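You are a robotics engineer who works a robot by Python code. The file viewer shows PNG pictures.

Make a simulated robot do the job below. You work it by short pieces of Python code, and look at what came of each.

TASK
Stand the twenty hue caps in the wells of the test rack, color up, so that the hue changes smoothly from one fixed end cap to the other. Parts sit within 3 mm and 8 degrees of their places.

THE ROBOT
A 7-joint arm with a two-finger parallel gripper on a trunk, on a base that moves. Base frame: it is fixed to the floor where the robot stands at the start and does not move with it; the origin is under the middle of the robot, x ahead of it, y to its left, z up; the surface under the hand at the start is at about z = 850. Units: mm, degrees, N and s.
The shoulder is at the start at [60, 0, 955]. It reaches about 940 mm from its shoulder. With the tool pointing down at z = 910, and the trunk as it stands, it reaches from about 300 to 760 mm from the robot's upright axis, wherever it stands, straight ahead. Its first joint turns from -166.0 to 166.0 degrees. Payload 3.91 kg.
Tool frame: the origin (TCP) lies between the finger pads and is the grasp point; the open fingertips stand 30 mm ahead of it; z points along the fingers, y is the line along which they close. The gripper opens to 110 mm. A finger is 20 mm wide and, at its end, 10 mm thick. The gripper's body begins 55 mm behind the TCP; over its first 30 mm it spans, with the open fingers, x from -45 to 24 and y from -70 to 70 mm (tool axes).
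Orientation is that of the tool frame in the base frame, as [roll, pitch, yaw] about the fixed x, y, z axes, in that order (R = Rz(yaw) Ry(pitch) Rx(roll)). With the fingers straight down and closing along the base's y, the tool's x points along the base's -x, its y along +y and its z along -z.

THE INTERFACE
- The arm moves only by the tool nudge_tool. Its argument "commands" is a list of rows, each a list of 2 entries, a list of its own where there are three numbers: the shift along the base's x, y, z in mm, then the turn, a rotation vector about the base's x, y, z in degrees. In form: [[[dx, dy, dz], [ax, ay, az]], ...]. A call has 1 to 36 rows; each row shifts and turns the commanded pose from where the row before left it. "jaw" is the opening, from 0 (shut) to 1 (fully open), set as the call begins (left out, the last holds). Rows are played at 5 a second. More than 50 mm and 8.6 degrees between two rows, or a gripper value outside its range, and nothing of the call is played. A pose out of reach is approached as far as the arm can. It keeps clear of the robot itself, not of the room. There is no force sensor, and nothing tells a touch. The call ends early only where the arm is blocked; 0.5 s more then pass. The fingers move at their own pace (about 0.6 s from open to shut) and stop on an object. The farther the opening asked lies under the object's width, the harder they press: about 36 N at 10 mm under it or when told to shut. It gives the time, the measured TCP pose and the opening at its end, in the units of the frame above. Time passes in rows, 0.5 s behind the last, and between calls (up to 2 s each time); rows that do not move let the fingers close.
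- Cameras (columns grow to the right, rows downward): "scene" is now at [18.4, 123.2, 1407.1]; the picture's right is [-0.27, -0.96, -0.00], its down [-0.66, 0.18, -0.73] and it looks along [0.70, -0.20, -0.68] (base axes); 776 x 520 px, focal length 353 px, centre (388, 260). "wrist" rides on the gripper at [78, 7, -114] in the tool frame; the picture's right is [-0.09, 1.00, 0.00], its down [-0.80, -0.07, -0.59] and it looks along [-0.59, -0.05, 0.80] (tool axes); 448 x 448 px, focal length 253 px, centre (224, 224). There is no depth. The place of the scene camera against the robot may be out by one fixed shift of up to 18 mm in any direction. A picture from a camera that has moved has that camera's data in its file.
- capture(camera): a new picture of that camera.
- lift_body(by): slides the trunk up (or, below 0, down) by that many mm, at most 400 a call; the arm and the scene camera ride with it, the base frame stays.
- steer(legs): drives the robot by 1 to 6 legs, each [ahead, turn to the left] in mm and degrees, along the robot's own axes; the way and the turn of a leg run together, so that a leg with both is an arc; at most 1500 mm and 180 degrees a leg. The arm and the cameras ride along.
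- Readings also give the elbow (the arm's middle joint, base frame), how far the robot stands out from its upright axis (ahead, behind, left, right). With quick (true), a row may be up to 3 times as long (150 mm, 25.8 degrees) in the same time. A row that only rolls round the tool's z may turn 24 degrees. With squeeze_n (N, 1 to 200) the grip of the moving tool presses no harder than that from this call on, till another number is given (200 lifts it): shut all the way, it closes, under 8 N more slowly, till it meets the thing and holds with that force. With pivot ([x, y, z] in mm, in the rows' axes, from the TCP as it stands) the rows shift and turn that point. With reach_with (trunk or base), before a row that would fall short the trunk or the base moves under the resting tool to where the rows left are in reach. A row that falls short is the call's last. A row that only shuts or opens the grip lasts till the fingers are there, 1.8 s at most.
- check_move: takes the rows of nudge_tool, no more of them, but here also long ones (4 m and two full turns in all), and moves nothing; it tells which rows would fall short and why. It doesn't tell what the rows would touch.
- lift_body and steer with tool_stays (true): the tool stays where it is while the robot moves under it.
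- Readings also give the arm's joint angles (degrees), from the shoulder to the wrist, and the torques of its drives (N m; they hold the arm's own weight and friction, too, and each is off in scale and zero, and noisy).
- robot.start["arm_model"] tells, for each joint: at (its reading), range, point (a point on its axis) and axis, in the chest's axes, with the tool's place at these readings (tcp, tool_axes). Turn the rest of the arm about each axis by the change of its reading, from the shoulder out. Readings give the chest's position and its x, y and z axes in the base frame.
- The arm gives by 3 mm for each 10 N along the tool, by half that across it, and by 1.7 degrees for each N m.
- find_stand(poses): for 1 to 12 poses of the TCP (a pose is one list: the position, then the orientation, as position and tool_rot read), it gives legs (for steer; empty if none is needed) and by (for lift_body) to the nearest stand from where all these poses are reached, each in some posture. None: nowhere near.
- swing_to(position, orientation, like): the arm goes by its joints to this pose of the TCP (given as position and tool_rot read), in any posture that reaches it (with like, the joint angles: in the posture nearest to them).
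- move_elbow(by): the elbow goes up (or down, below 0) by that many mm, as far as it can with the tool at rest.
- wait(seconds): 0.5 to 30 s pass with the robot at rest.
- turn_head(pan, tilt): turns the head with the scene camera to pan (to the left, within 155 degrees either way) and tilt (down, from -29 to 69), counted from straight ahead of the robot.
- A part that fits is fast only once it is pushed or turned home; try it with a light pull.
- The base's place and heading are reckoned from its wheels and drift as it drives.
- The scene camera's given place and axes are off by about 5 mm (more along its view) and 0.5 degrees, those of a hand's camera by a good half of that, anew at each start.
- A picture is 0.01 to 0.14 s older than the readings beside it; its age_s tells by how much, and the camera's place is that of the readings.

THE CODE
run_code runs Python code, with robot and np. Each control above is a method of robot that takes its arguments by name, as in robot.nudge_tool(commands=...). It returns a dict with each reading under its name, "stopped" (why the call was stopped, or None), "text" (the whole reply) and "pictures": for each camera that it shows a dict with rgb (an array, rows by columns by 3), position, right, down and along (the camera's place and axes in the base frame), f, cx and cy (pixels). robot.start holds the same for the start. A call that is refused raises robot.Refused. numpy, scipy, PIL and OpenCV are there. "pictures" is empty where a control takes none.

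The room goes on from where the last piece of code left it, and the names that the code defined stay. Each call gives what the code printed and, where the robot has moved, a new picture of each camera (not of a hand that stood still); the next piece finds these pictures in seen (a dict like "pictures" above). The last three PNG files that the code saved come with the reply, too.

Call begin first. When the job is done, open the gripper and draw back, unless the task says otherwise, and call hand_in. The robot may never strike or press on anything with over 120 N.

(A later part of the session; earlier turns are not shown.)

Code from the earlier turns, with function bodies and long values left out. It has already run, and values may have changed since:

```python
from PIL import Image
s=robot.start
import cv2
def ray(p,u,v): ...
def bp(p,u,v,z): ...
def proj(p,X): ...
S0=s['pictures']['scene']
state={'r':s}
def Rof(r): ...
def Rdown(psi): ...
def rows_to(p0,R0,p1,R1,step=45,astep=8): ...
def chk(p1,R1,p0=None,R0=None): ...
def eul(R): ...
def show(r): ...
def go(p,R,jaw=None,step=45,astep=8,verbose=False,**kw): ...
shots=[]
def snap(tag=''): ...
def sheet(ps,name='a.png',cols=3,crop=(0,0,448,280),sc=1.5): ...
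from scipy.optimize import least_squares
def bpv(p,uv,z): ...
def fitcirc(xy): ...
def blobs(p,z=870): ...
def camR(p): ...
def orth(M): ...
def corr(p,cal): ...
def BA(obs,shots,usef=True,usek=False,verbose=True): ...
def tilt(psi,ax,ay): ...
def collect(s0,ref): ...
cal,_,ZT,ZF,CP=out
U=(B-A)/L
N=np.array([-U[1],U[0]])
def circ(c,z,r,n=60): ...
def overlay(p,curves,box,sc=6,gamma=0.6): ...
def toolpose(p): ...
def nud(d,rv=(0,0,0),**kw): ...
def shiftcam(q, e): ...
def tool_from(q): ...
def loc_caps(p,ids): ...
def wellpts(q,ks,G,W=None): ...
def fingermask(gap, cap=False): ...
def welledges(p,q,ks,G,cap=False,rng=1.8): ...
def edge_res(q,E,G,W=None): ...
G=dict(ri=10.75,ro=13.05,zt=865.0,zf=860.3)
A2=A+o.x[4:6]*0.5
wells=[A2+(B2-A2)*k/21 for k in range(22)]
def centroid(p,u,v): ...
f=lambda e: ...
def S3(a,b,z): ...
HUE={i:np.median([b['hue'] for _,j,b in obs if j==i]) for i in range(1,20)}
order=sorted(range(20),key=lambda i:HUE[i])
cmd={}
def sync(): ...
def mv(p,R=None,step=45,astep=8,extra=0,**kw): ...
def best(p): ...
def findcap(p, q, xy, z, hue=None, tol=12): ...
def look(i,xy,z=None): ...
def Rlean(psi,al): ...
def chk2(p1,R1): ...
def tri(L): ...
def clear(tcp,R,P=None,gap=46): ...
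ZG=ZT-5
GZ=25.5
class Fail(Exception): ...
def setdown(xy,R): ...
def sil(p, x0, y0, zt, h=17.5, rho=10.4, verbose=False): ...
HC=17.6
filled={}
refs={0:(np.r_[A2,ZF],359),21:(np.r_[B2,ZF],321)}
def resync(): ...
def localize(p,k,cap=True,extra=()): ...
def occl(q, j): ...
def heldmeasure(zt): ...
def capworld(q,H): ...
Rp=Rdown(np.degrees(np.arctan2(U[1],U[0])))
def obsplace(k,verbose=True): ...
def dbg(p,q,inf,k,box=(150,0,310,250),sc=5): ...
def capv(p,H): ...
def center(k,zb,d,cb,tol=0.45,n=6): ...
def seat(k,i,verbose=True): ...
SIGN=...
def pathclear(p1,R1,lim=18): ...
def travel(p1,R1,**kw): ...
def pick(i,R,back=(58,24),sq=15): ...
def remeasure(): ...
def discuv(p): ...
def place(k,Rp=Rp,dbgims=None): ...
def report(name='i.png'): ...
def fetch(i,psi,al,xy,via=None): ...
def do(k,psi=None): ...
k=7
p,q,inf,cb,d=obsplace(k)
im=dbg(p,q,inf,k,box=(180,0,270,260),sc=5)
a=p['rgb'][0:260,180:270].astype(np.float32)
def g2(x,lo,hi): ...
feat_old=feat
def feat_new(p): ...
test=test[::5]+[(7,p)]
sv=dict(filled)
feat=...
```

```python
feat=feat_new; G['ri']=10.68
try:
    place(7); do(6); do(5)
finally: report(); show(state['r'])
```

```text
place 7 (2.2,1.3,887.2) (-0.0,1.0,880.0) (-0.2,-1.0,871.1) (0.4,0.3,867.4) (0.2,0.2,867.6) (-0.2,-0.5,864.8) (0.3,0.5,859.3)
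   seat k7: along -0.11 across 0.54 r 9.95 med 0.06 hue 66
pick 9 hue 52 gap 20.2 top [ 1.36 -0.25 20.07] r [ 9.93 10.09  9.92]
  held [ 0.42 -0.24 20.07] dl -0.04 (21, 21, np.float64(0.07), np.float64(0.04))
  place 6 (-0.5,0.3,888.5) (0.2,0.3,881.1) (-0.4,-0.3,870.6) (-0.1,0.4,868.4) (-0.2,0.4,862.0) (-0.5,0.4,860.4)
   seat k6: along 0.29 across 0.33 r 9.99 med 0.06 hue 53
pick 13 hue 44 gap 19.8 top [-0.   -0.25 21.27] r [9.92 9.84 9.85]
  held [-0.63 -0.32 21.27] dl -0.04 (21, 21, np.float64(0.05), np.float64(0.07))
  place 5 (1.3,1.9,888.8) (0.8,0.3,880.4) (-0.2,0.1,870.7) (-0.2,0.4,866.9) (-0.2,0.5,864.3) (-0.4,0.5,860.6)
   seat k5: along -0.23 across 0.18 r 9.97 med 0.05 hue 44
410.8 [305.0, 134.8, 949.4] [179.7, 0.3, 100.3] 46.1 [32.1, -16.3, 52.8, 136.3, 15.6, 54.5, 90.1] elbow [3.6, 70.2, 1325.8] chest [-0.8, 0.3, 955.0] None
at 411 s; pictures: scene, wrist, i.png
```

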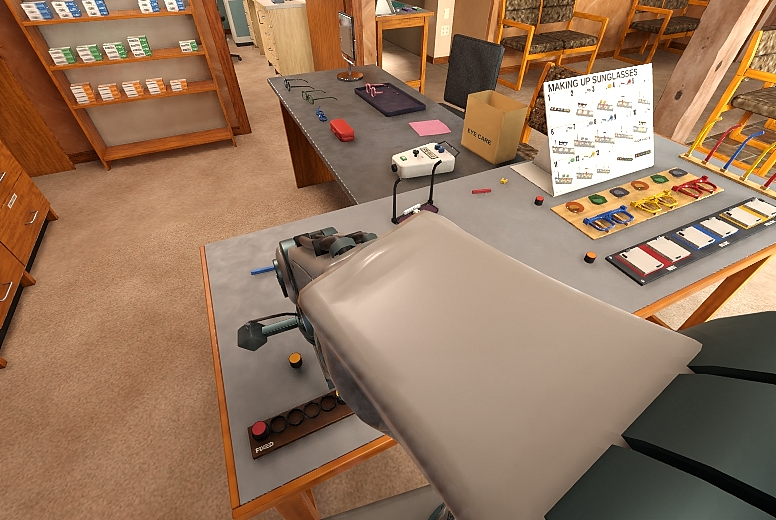

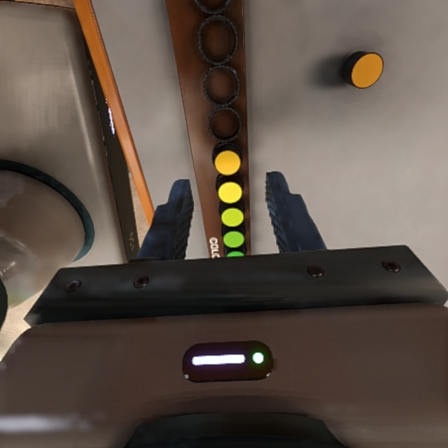

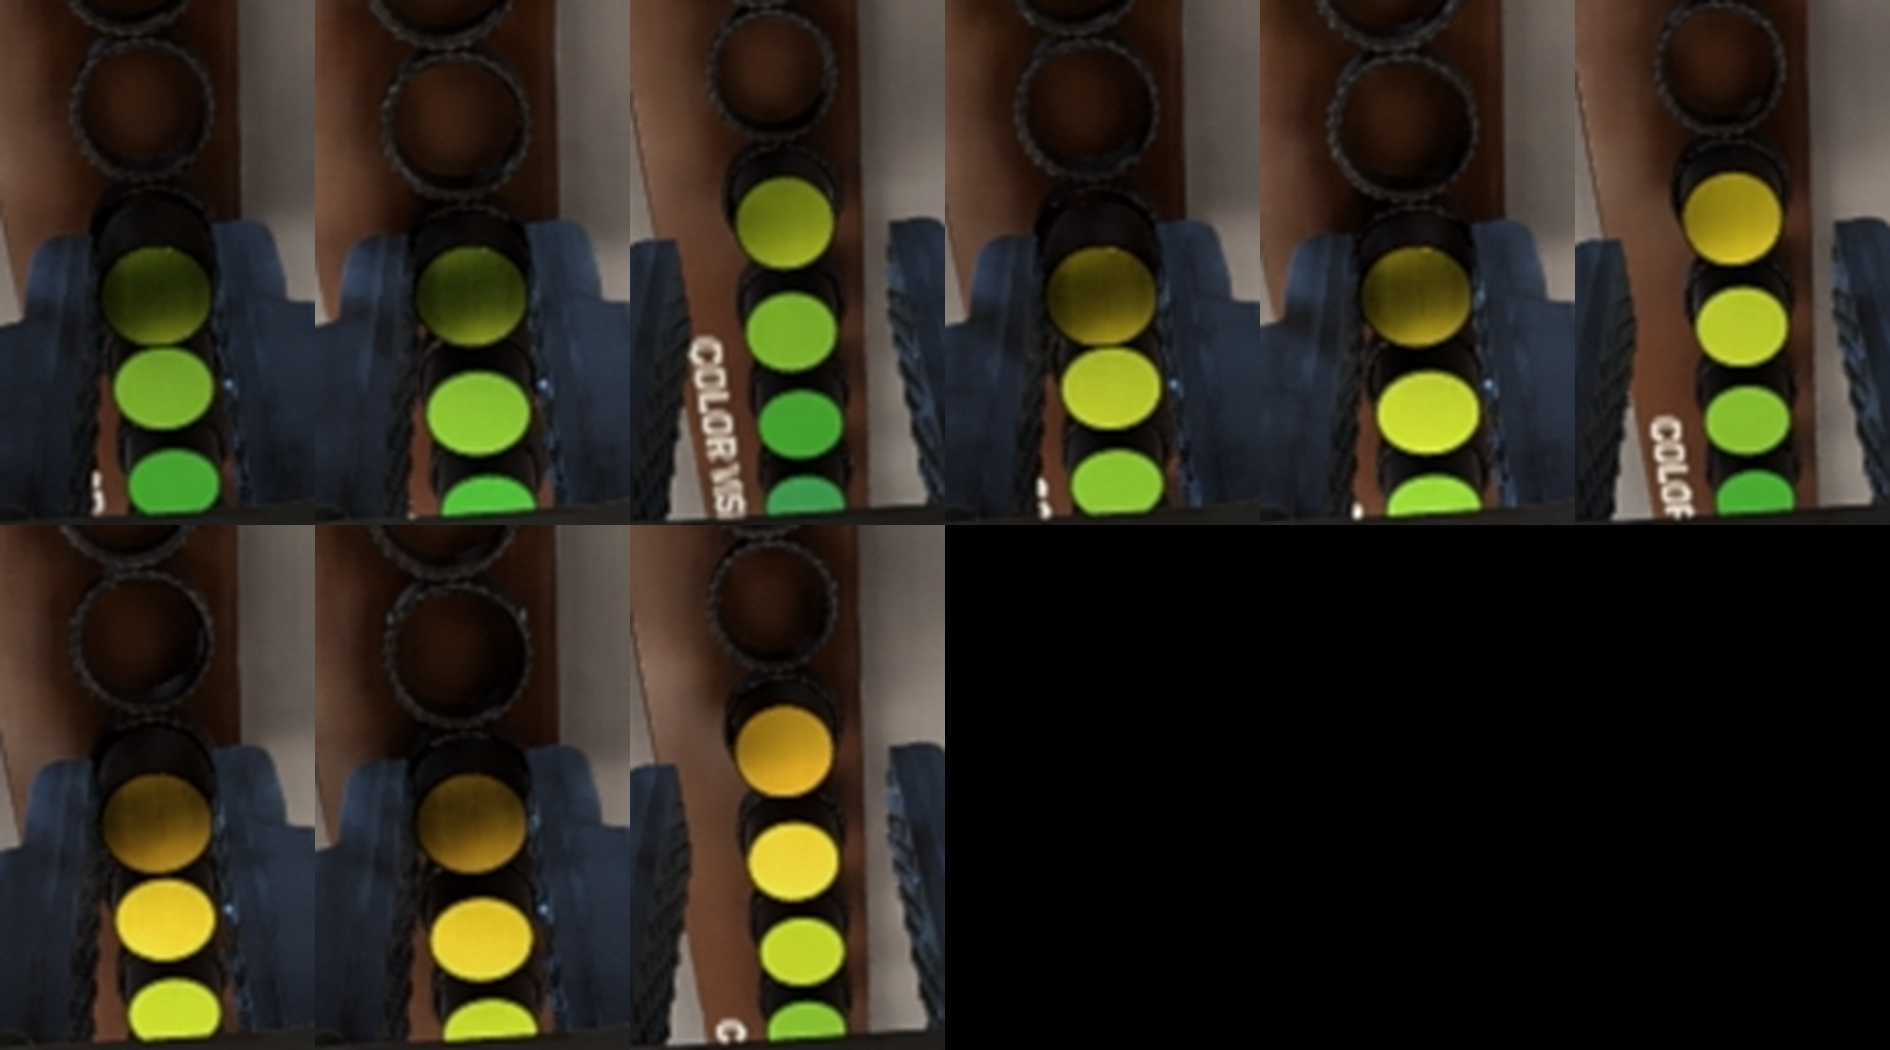

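```python
resync(); travel([420,80,1060],Rp)
r=robot.swing_to(position=[420,80,1060],orientation=eul(Rp),like=[-12,5,0,105,0,70,92]); state['r']=r; show(r)
sync()
ref0=refs.pop(0); meas=[]
for kk,z in [(2.5,950),(2.5,925),(2,915),(1.5,915),(2,925)]:
    travel(np.r_[A2+U*25.97*kk,z],Rp,extra=1); p=snap()
    q,inf=localize(p,3,cap=False); b=findcap(p,q,ref0[0],ZF,359)
    print(inf['n'],round(inf['med'],2),inf['e'][:3].round(2),((b['c'][:2]-A2)@np.c_[U,N]).round(2),b['r'].round(2),b['med'].round(2),state['r']['elbow']); meas.append(b['c'])
refs[0]=(np.mean(meas,0),359)
mv(np.r_[cmd['p'][:2],952])
Image.fromarray(dbg(p,q,inf,2)).save('i.png')
```

```text
414.4 [420.3, 79.9, 1060.4] [-179.8, 0.0, 100.1] 46.1 [5.2, -2.0, 17.2, 109.7, 0.7, 72.5, 91.6] elbow [86.0, 9.7, 1335.6] chest [-0.9, 0.2, 954.3] None
130 0.2 [ 0.26 -1.03  0.13] [-0.26 -0.16] 9.84 0.03 [53.4, 18.4, 1335.2]
126 0.17 [ 0.29 -0.64 -0.44] [-0.43 -0.05] 9.82 0.02 [70.4, 23.0, 1334.0]
119 0.17 [ 0.06 -0.45  0.11] [-0.13  0.09] 9.77 0.02 [85.1, 24.8, 1336.3]
102 0.18 [ 0.86 -0.77  0.17] [-0.31 -0.15] 9.8 0.02 [92.8, 30.7, 1334.6]
130 0.16 [ 0.56 -0.38  0.15] [-0.22  0.01] 9.8 0.02 [79.3, 23.5, 1334.3]
at 419 s; pictures: scene, wrist, i.png
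```

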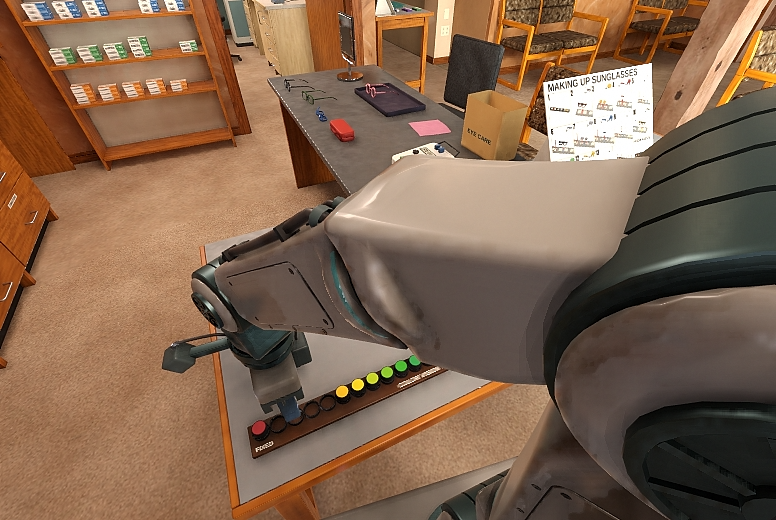

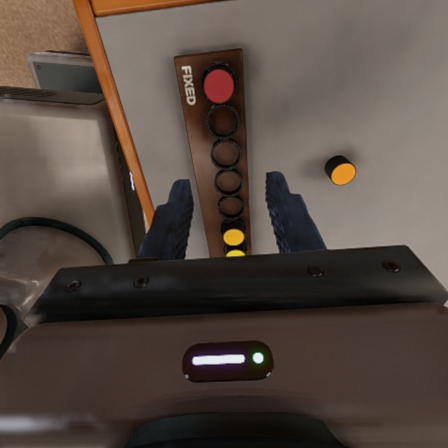

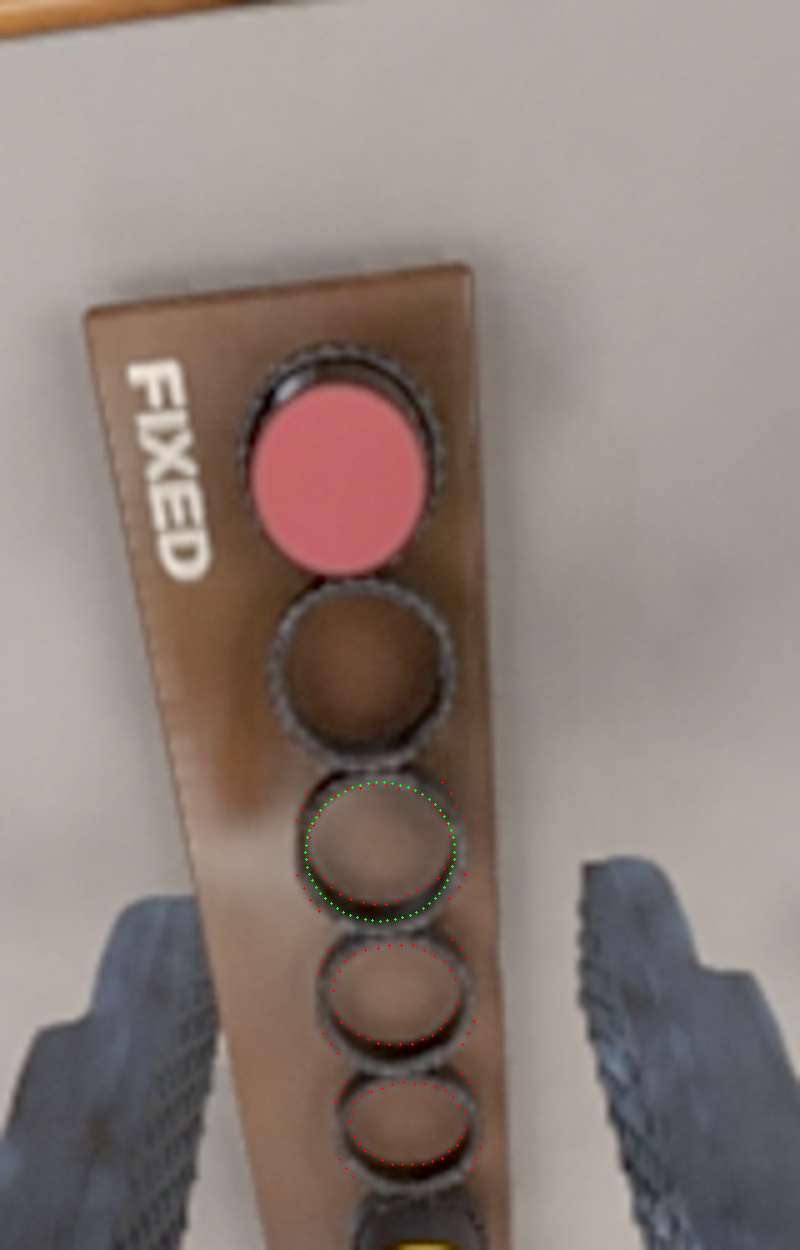

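```python
try:
    do(4); do(3); do(2)
finally: report(); show(state['r'])
```

```text
pick 6 hue 35 gap 20.2 top [ 0.53 -0.25 20.49] r [ 9.9  10.    9.94]
  held [-0.39 -0.36 20.49] dl -0.3 (21, 21, np.float64(0.03), np.float64(0.08))
  place 4 (0.3,1.1,888.3) (0.3,0.9,880.6) (-1.0,-0.5,870.4) (0.4,-0.5,867.2) (0.3,0.1,866.9) (-0.4,0.4,864.5) (0.1,-0.1,860.3)
   seat k4: along -0.20 across -0.02 r 9.95 med 0.06 hue 34
pick 19 hue 25 gap 19.7 top [-0.56 -0.25 20.08] r [10.06  9.88  9.95]
  held [-0.34 -0.33 20.08] dl -0.1 (21, 21, np.float64(0.06), np.float64(0.08))
  place 3 (1.2,2.0,888.8) (0.1,0.1,879.7) (-0.1,0.2,871.6) (-0.3,0.2,868.6) (-0.3,-0.1,861.6) (0.3,-0.2,860.6)
   seat k3: along 0.29 across -0.27 r 10.02 med 0.03 hue 23
pick 12 hue 15 gap 20.0 top [-0.93 -0.25 20.67] r [ 9.99 10.02  9.99]
  held [-1.35 -0.4  20.67] dl -0.12 (21, 21, np.float64(0.04), np.float64(0.05))
  place 2 (-0.4,2.0,886.7) (1.3,-0.6,881.8) (-0.6,-0.2,871.6) (0.6,0.1,866.9) (0.3,0.1,867.1) (0.1,0.4,863.7) (0.3,0.4,859.6)
   seat k2: along -0.23 across 0.47 r 10.03 med 0.03 hue 12
471.1 [293.0, 211.7, 949.8] [179.8, -0.2, 99.7] 46.0 [-11.9, -4.6, 28.8, 131.1, 2.9, 52.8, 119.3] elbow [58.3, 19.2, 1333.6] chest [-0.0, 0.4, 953.9] None
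at 471 s; pictures: scene, wrist, i.png
```

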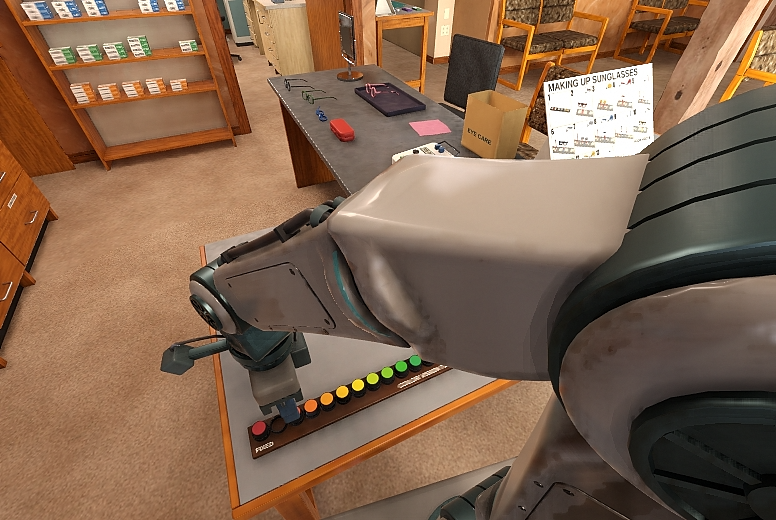

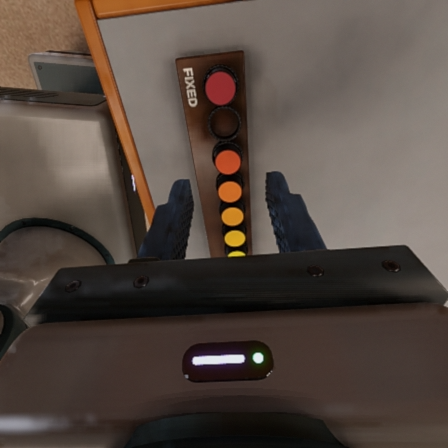

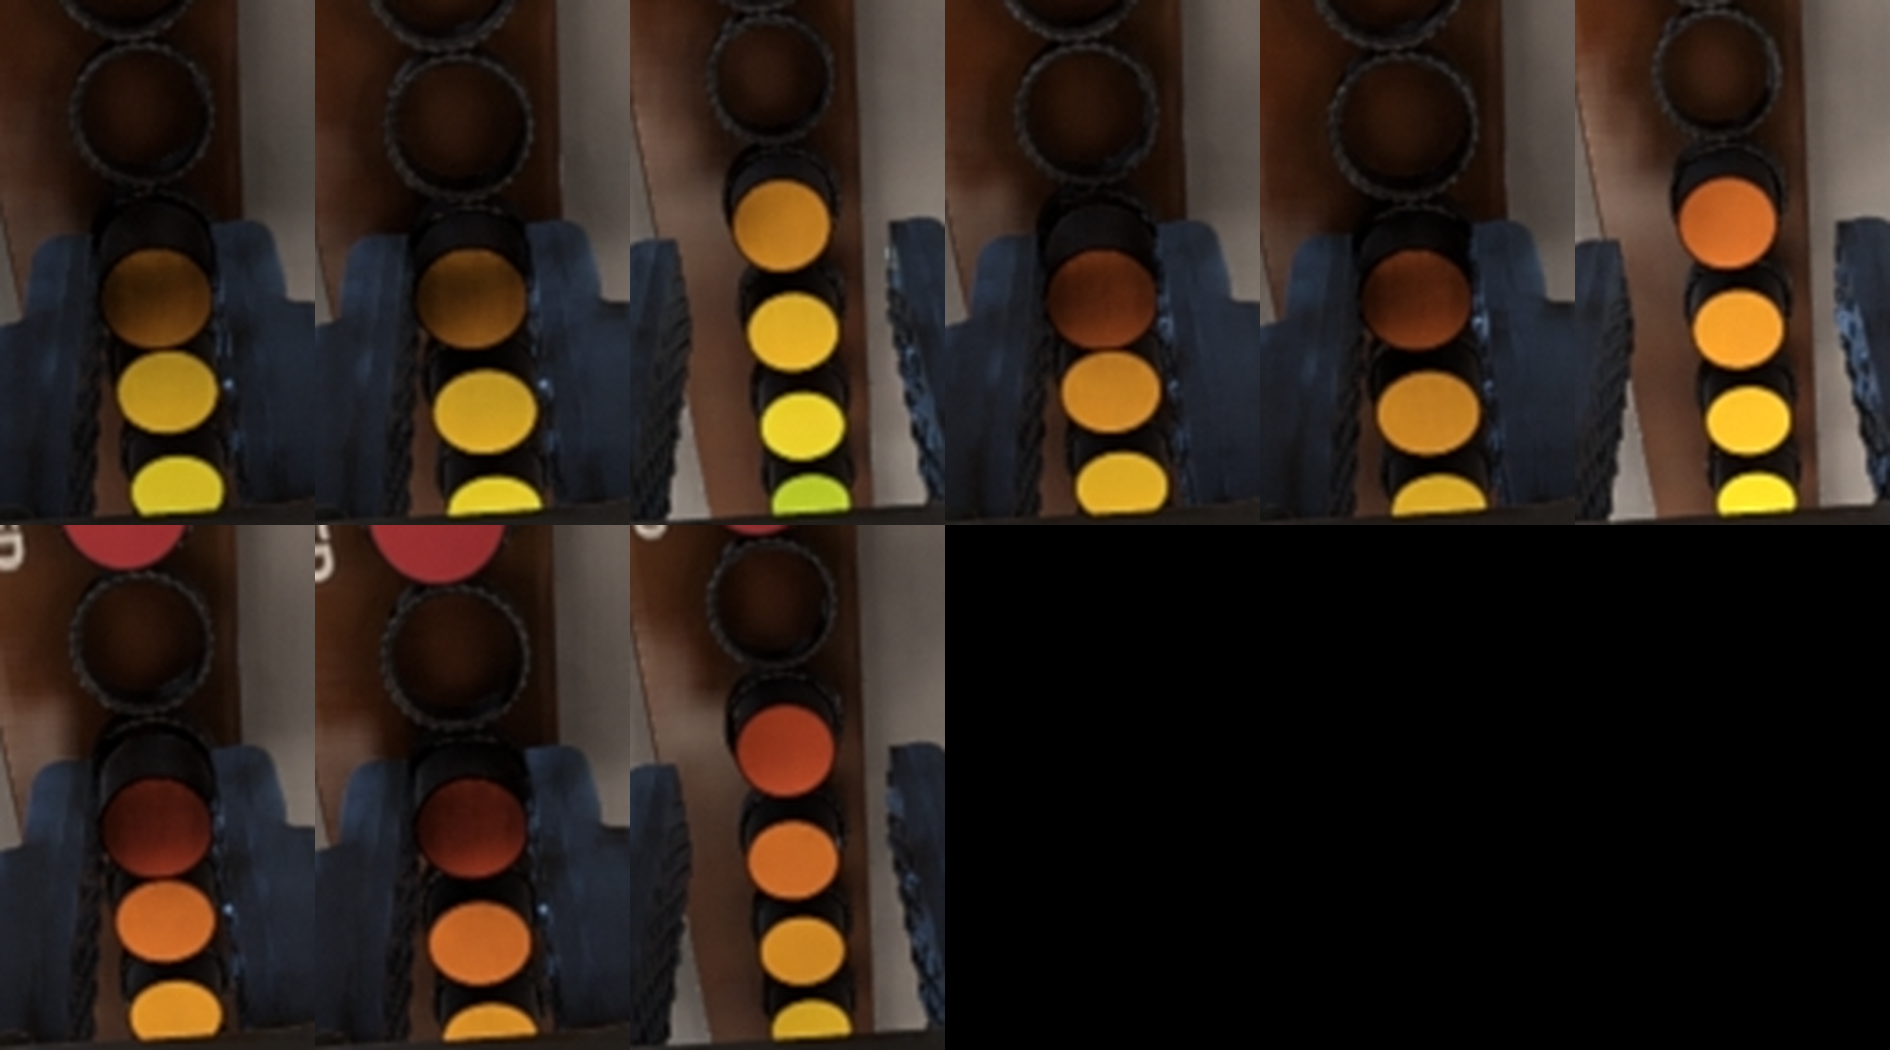

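```python
resync(); travel([520,-330,975],Rlean(-33,35),extra=1)
for psi,al in [(-33,30),(-33,35),(-33,40),(-25,35),(-25,40)]:
    R=Rlean(psi,al); t=np.r_[CP[16],ZG]-R.apply([0,0,GZ]); print(psi,al,clear(t,R,SIGN),chk2(t,R)[:90],'|',chk2(t+[0,0,15],R)[:60])
R=Rlean(-33,35); t=np.r_[CP[16],ZG]-R.apply([0,0,GZ+80]); travel(t,R,extra=1)
p,q,t,Rm,b=look(16,CP[16]); print(b); show(state['r'])
sheet([p],'i.png',cols=1,crop=(0,0,448,280),sc=3.5)
```

```text
warn: off by [-1.8  3.5  2.2]
-33 30 [ 45.  82. 100. 159. 136.] every row is in reach | every row is in reach
-33 35 [ 45.  90. 110. 164. 149.] every row is in reach | every row is in reach
-33 40 [ 46.  97. 119. 169. 162.] every row is in reach | every row is in reach
-25 35 [ 40.  86. 107. 160. 148.] every row is in reach | every row is in reach
-25 40 [ 41.  93. 116. 165. 160.] every row is in reach | every row is in reach
{'c': array([ 717.15604788, -487.12961726,  869.53147121]), 'r': np.float64(10.084518331328258), 'med': np.float64(0.10347802579966903), 'hue': np.float32(5.806453), 'col': array([157.,  45.,  33.], dtype=float32), 'uv': array([227.44498522, 153.4120659 ])}
476.8 [664.1, -452.8, 950.2] [179.6, 35.0, 146.5] 46.0 [37.5, 44.8, -0.2, 64.5, 5.0, 35.9, -7.4] elbow [293.4, -179.3, 1197.5] chest [0.3, 0.1, 953.7] None
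at 477 s; pictures: scene, wrist, i.png
```

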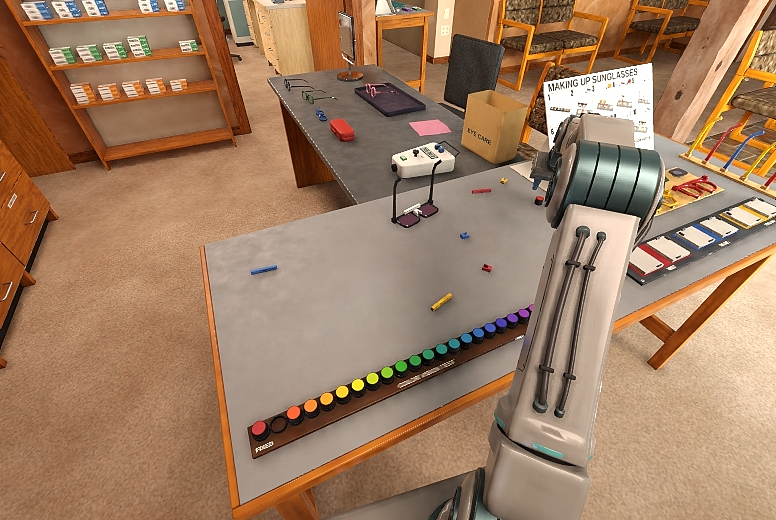

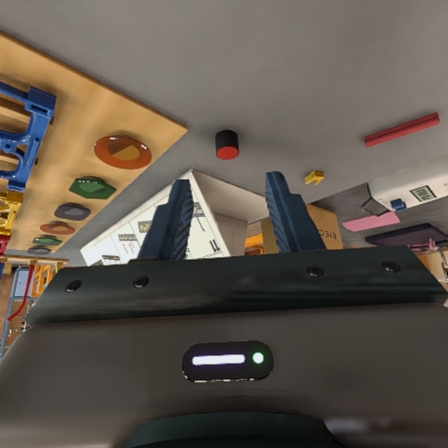

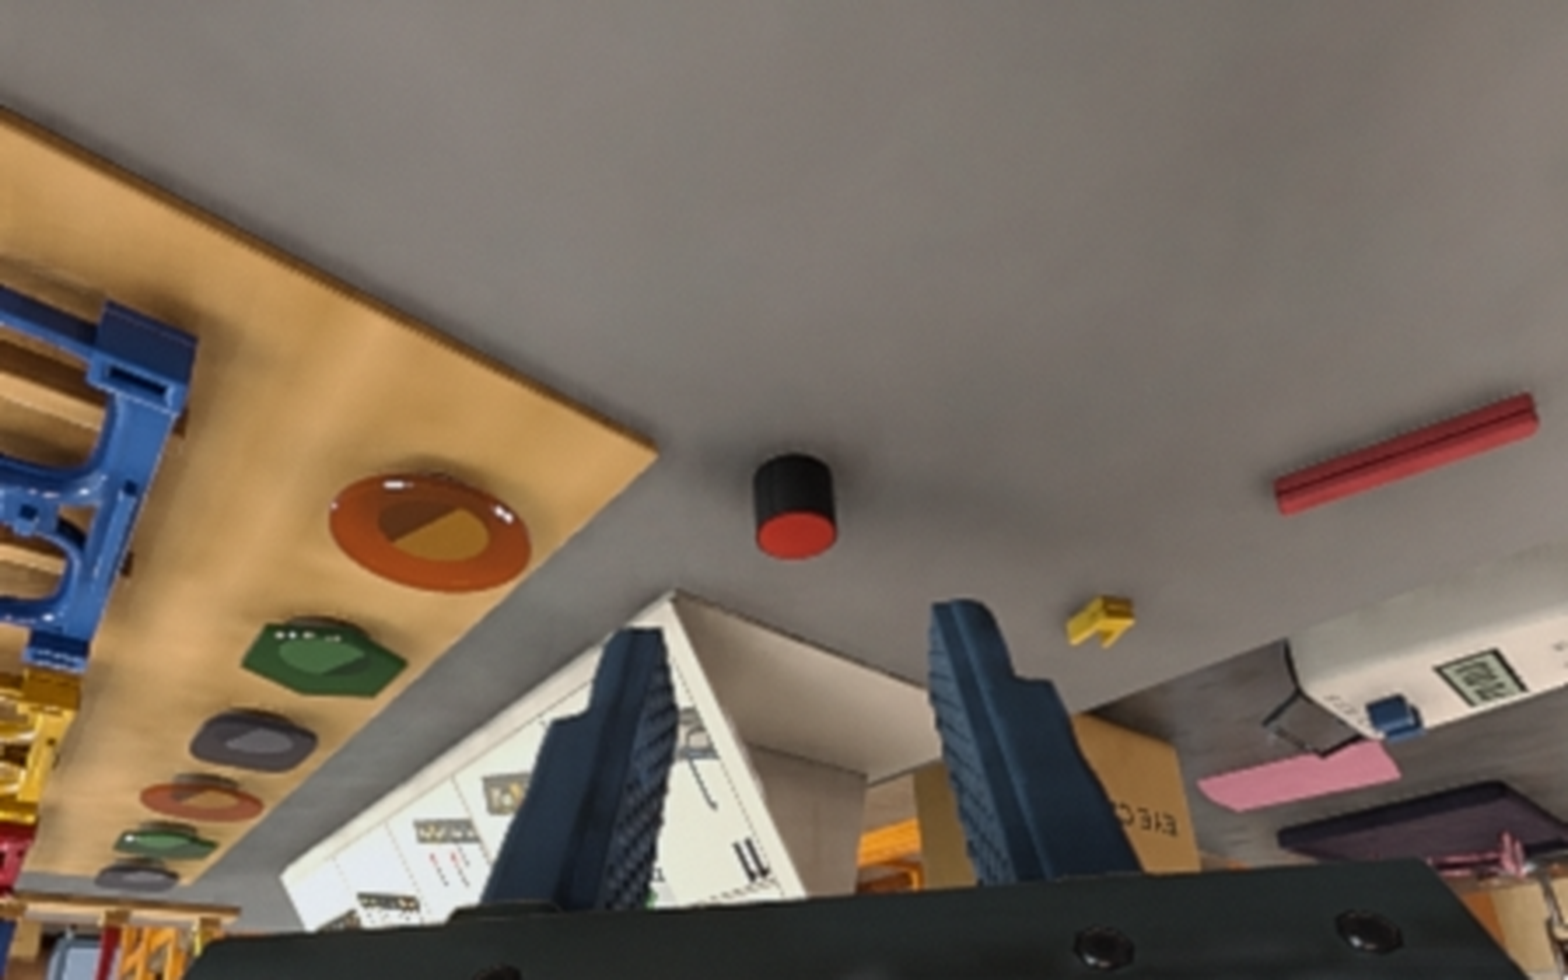

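```python
print(bp(q,658/3.5,452/3.5,855).round(),bp(q,675/3.5,590/3.5,853).round())
try:
    ZG=ZT-4.2
    fetch(16,-33,30,[500,-340])
    ZG=ZT-5
    resync(); pick(16,Rp); remeasure()
    resync(); H=state['held']; k=1
    tcp=np.r_[wells[k],888]-Rp.apply(H['top']+[0,0,HC])
    travel([420,100,950],Rp); travel(tcp+[0,0,16],Rp); mv(tcp,Rp,extra=1)
    p,q,inf,cb,d=obsplace(1)
    Image.fromarray(dbg(p,q,inf,1,box=(170,60,290,260))).save('j.png')
finally: ZG=ZT-5; show(state['r'])
```

```text
[ 684. -503.  855.] [ 735. -546.  853.]
pick 16 hue 6 gap 20.0 top [-1.31 -0.25 21.64] r [ 9.92 10.08 10.03]
setdown dz 0.06
now at (array([ 500.2, -338.3,  869.5]), np.float64(9.96))
pick 16 hue 6 gap 19.7 top [ 0.06 -0.25 21.79] r [9.89 9.89 9.85]
  held [ 0.12 -0.32 21.79] dl 0.11 (21, 21, np.float64(0.06), np.float64(0.05))
  k1 along 2.39 across -0.18 zb 887.60 | e [ 1.56 -0.92  0.17 -0.02 -0.02  0.01] 0 1 0
502.4 [287.5, 232.8, 926.9] [179.9, 0.0, 99.6] 19.7 [-26.9, -0.1, 18.6, 131.3, 0.1, 48.7, 125.9] elbow [87.6, 28.3, 1333.4] chest [1.0, 0.2, 953.7] None
at 502 s; pictures: scene, wrist, j.png
```

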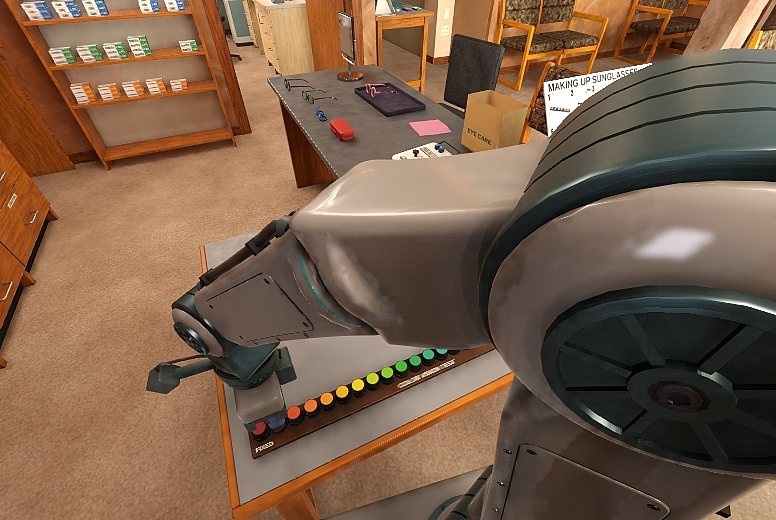

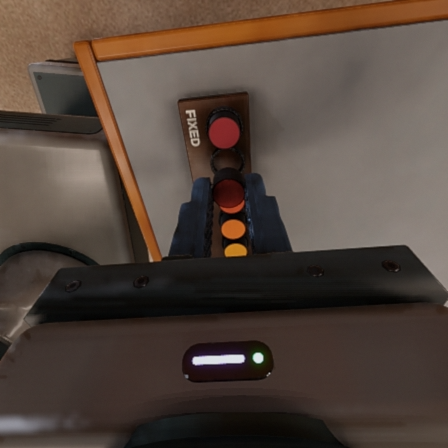

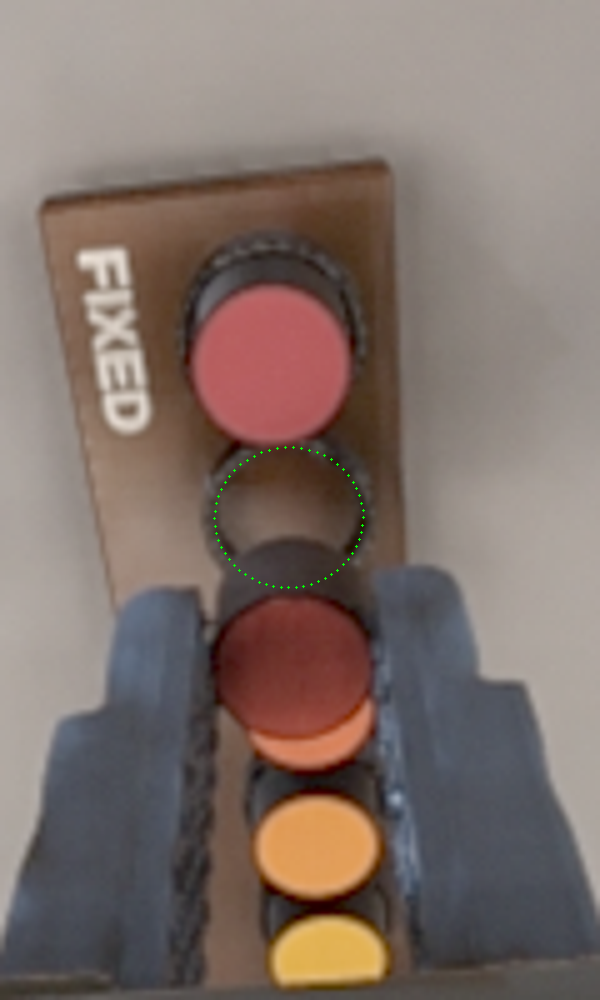

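```python
def localize1(p,k,cap=True,extra=()):
    q0=best(p); O=[]
    for j in (0,2,3):
        X,h=refs[j]; uv=proj(q0,X)
        if j==2 and cap and uv[1]<221: continue
        if 22<uv[1]<243:
            b=findcap(p,q0,X,X[2],h)
            if b is not None and b['med']<0.15 and 9.3<b['r']<10.4: O.append((X,b['uv'],0.12 if j==0 else 0.3))
    f=lambda e: np.concatenate([e[:3]/0.7,e[3:]/0.07]+[(proj(shiftcam(q0,e),X)-uv)/sg for X,uv,sg in O])
    o=least_squares(f,np.zeros(6)); q=shiftcam(q0,o.x)
    return q,dict(e=o.x,n=0,no=len(O),med=0,E=[])
localize_w=localize; localize=localize1
p,q,inf,cb,d=obsplace(1)
try: place(1)
finally: localize=localize_w; report(); show(state['r'])
```

```text
k1 along 2.25 across -0.14 zb 888.16 | e [ 1.5  -0.74  0.7  -0.04 -0.05  0.02] 0 2 0
  place 1 (0.6,0.7,888.0) (0.5,0.5,879.8) (-0.0,0.3,870.6) (-0.2,0.7,867.3) (-0.4,0.4,866.8) (0.1,0.2,867.5) (0.2,0.3,864.1) (-0.4,-0.3,859.7)
   seat k1: along -0.14 across 0.21 r 10.02 med 0.04 hue 5
510.9 [287.6, 235.0, 951.9] [179.9, 0.0, 99.5] 45.8 [-26.8, -2.2, 18.6, 128.9, 0.9, 53.1, 125.3] elbow [75.0, 20.0, 1337.9] chest [1.0, 0.2, 953.7] None
at 511 s; pictures: scene, wrist, i.png
```

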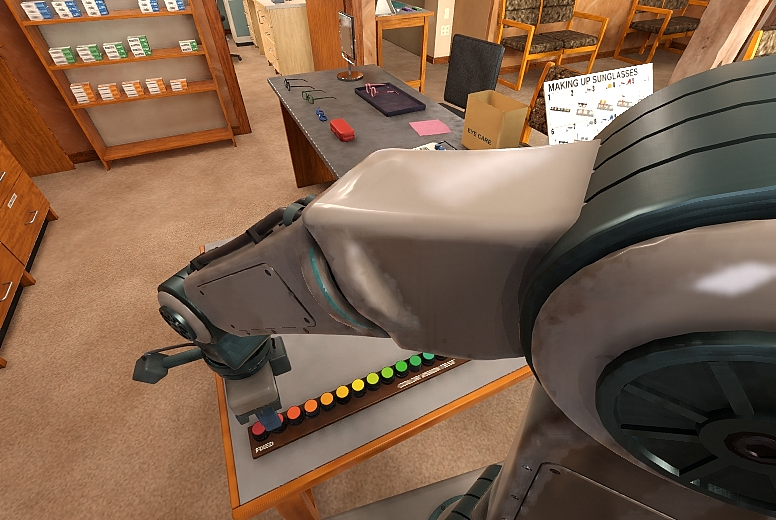

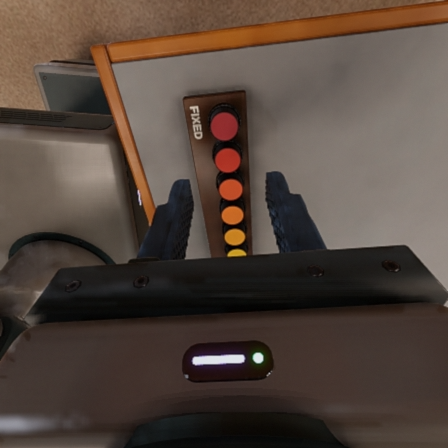

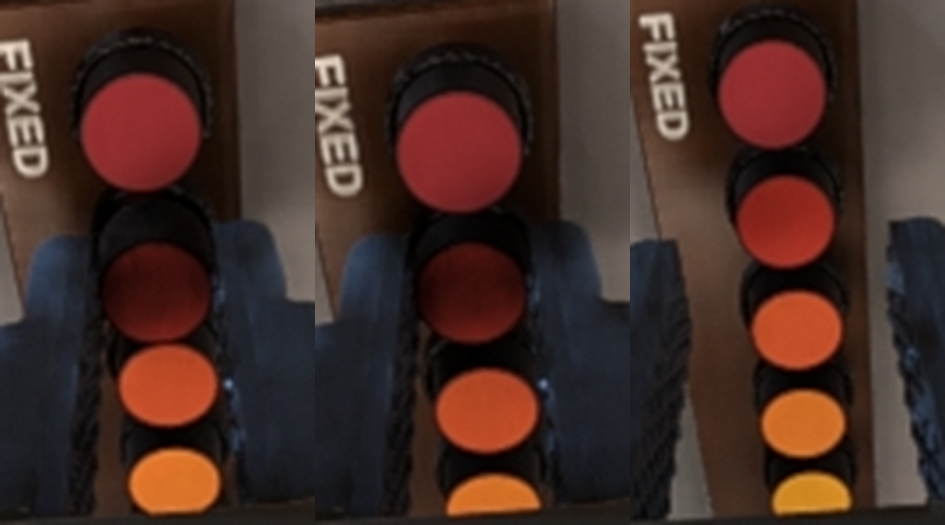

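```python
resync(); mv(np.r_[cmd['p'][:2],985])
views=[]; Rv=Rdown(10)
for kk in (1.5,6,10.5,15,19.5):
    travel(np.r_[A2+U*25.97*kk+N*62,975],Rv,extra=1); views.append(snap())
Rs=Rlean(10,-38)
for kk in (19.5,15,10.5,6,1.5):
    pass
side=[]
for kk in (19.5,15,10.5,6,1.5):
    travel(np.r_[A2+U*25.97*kk+N*25,965],Rlean(10,15) if False else Rdown(10),extra=1); side.append(snap())
allhue={k:HUE[order[k-1]] for k in range(1,21)}; allhue[0]=359; allhue[21]=321
V=views+side; OB=[]
for n,p in enumerate(V):
    q=best(p)
    for k in range(22):
        uv=proj(q,np.r_[wells[k],ZF])
        if 30<uv[0]<418 and 28<uv[1]<165:
            b=findcap(p,q,wells[k],ZF,allhue[k])
            if b is not None and b['med']<0.15: OB.append((n,k,b))
Q=[best(p) for p in V]
def f(x):
    X=x[:66].reshape(22,3); e=x[66:].reshape(-1,6); qs=[shiftcam(q,ee) for q,ee in zip(Q,e)]
    return np.concatenate([(proj(qs[n],X[k])-b['uv'])/0.12 for n,k,b in OB]+[(e[:,:3]/0.6).ravel(),(e[:,3:]/0.07).ravel()])
x0=np.r_[np.c_[np.array(wells),np.full(22,ZF)].ravel(),np.zeros(6*len(V))]
o=least_squares(f,x0); X=o.x[:66].reshape(22,3)
for k in range(22):
    bs=[b for n,j,b in OB if j==k]; d=(X[k,:2]-wells[k])@np.c_[U,N]
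    print(k,len(bs),'along %.1f across %.1f top z %.1f hue %.0f'%(d[0],d[1],X[k,2],np.median([b['hue'] for b in bs])))
sheet(views[::-1]+side,'i.png',cols=5,crop=(60,0,390,180),sc=1.2)
resync(); travel([400,-100,1080],Rdown(0),jaw=1.0); travel([280,-360,1110],Rdown(-30),extra=2); show(state['r'])
```

```text
warn: off by [-1.2  3.9 -1.4]
warn: off by [-0.8  4.2  1. ]
0 2 along 0.1 across -1.3 top z 879.9 hue 359
1 4 along -0.3 across -0.7 top z 878.2 hue 6
2 4 along -0.4 across -0.4 top z 878.3 hue 14
3 4 along -0.1 across -0.9 top z 878.2 hue 24
4 4 along -0.6 across -0.7 top z 878.1 hue 34
5 5 along -0.8 across -0.3 top z 878.0 hue 44
6 6 along -0.2 across -0.2 top z 877.9 hue 52
7 5 along -0.5 across 0.1 top z 878.0 hue 66
8 4 along -0.5 across -0.5 top z 878.0 hue 84
9 4 along -0.4 across -0.1 top z 878.1 hue 109
10 6 along -0.1 across -0.6 top z 878.1 hue 130
11 6 along -0.1 across 0.2 top z 878.1 hue 152
12 4 along 0.1 across -0.5 top z 878.1 hue 170
13 4 along -0.2 across -0.6 top z 878.0 hue 185
14 5 along 0.0 across -0.3 top z 878.1 hue 199
15 6 along 0.0 across 0.1 top z 878.1 hue 215
16 5 along -0.0 across 0.1 top z 878.1 hue 231
17 4 along -0.6 across 0.1 top z 878.2 hue 246
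18 4 along -0.7 across 0.0 top z 878.2 hue 267
19 4 along 0.0 across -0.1 top z 878.3 hue 288
20 4 along -0.1 across -0.1 top z 878.3 hue 306
21 2 along -0.4 across -0.1 top z 878.3 hue 321
warn: off by [-1.3  2.3  4.5]
530.2 [280.0, -359.8, 1111.9] [179.8, 0.1, 149.8] 109.5 [26.8, 5.7, -34.8, 93.5, 3.5, 81.7, -31.8] elbow [111.3, -49.5, 1329.1] chest [1.0, 0.3, 953.7] None
at 530 s; pictures: scene, wrist, i.png
```

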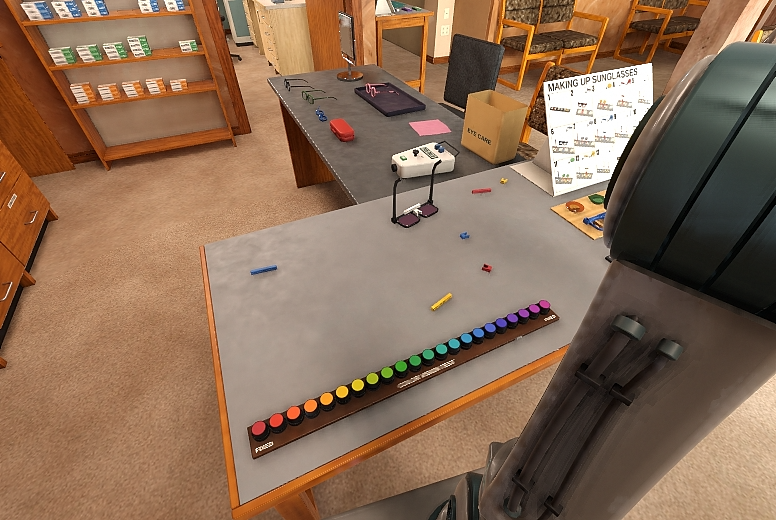

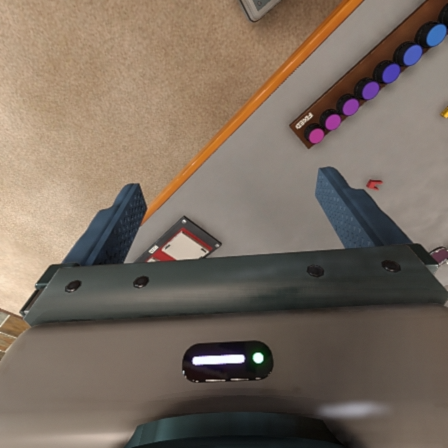

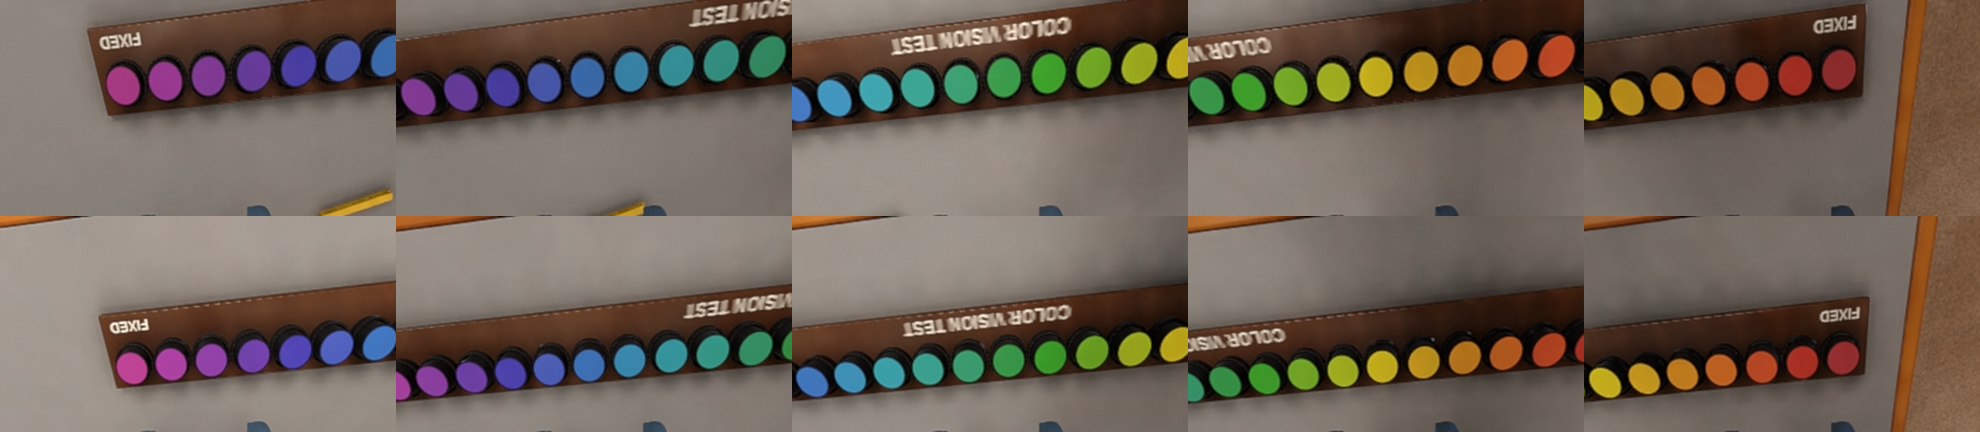

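```python
r=robot.swing_to(position=[271,-356,1110],orientation=[180,0,-180],like=s['joint angles']); state['r']=r; show(r)
robot.wait(seconds=2)
Sn=robot.capture(camera='scene')['pictures']['scene']
o_=Image.new('RGB',(1152*1,1400))
for n,a in enumerate((S0['rgb'],Sn['rgb'])): o_.paste(Image.fromarray(a).crop((200,130,776,480)).resize((1152,700),Image.LANCZOS),(0,700*n))
o_.save('k.png')
```

```text
533.5 [271.3, -355.3, 1109.9] [-179.8, 0.1, 179.9] 109.5 [-51.7, -30.3, -82.0, 95.3, -30.2, 89.3, -28.6] elbow [-25.8, -167.5, 1287.5] chest [1.0, 0.2, 953.8] None
at 536 s; pictures: scene, wrist, k.png
```

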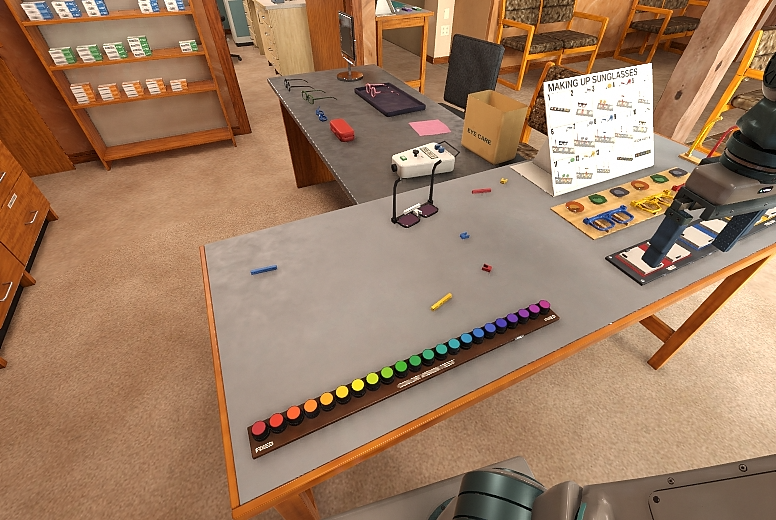

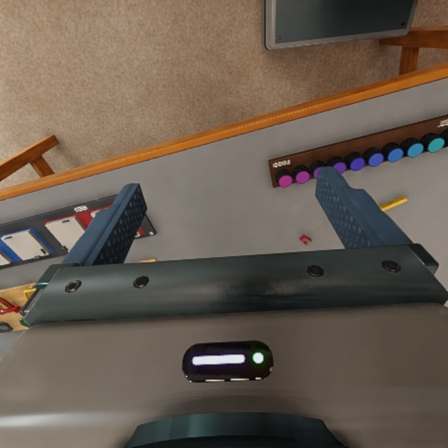

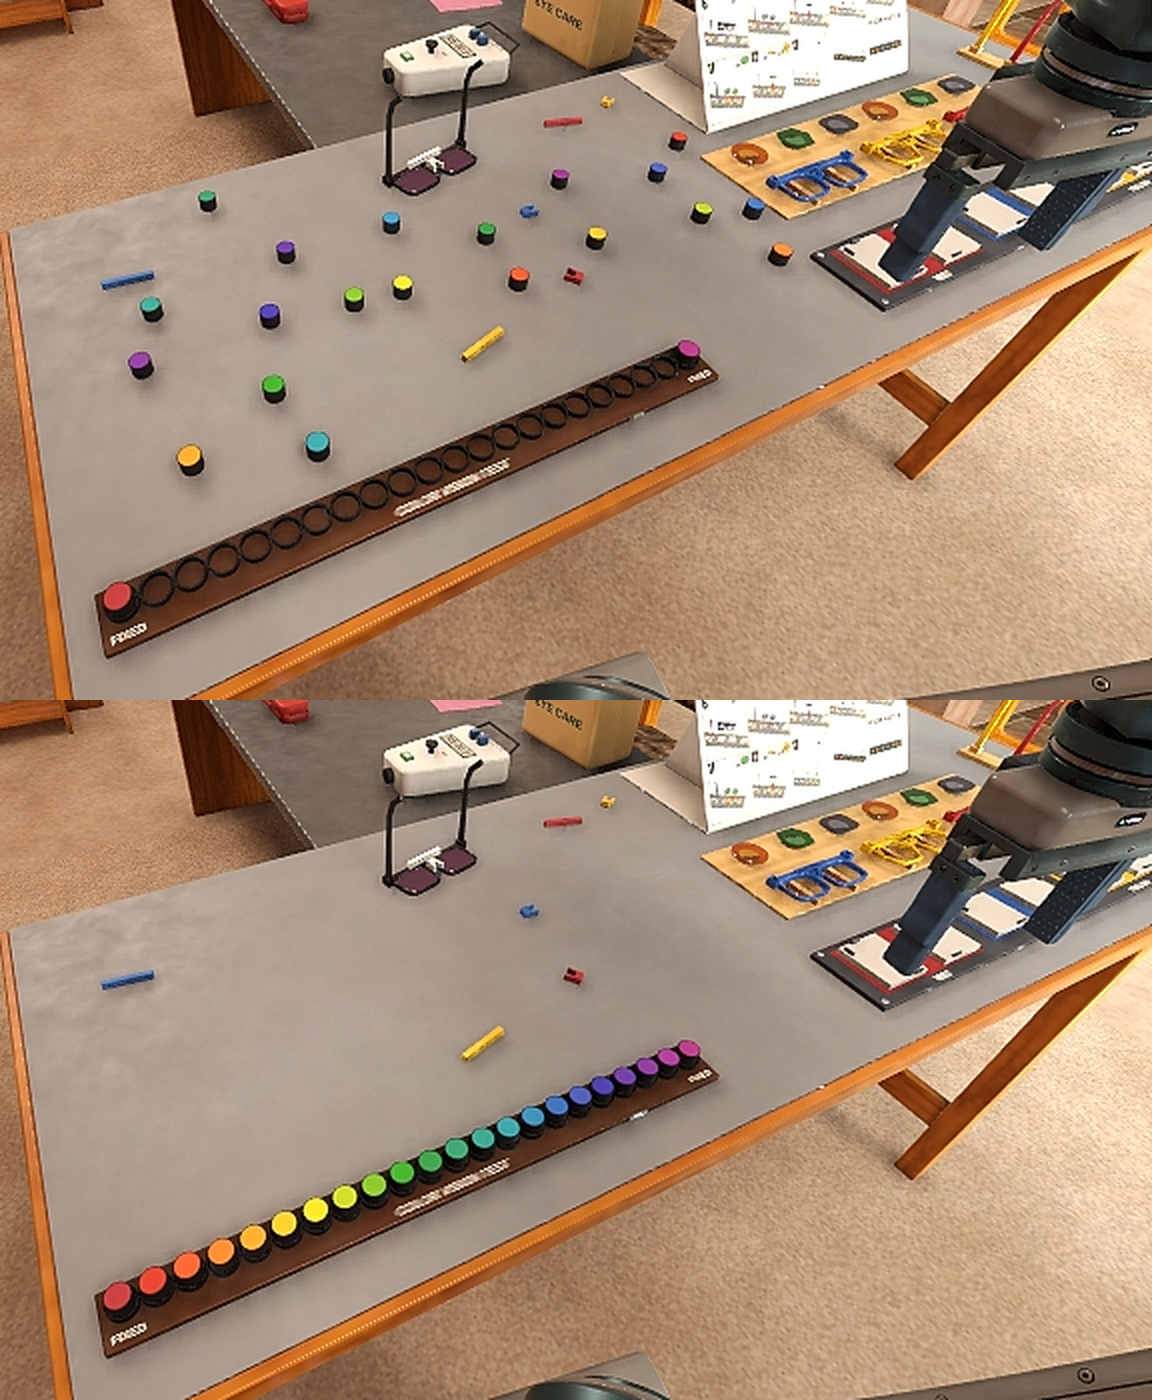

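Request:
hand_in()

```text
Handed in.
```

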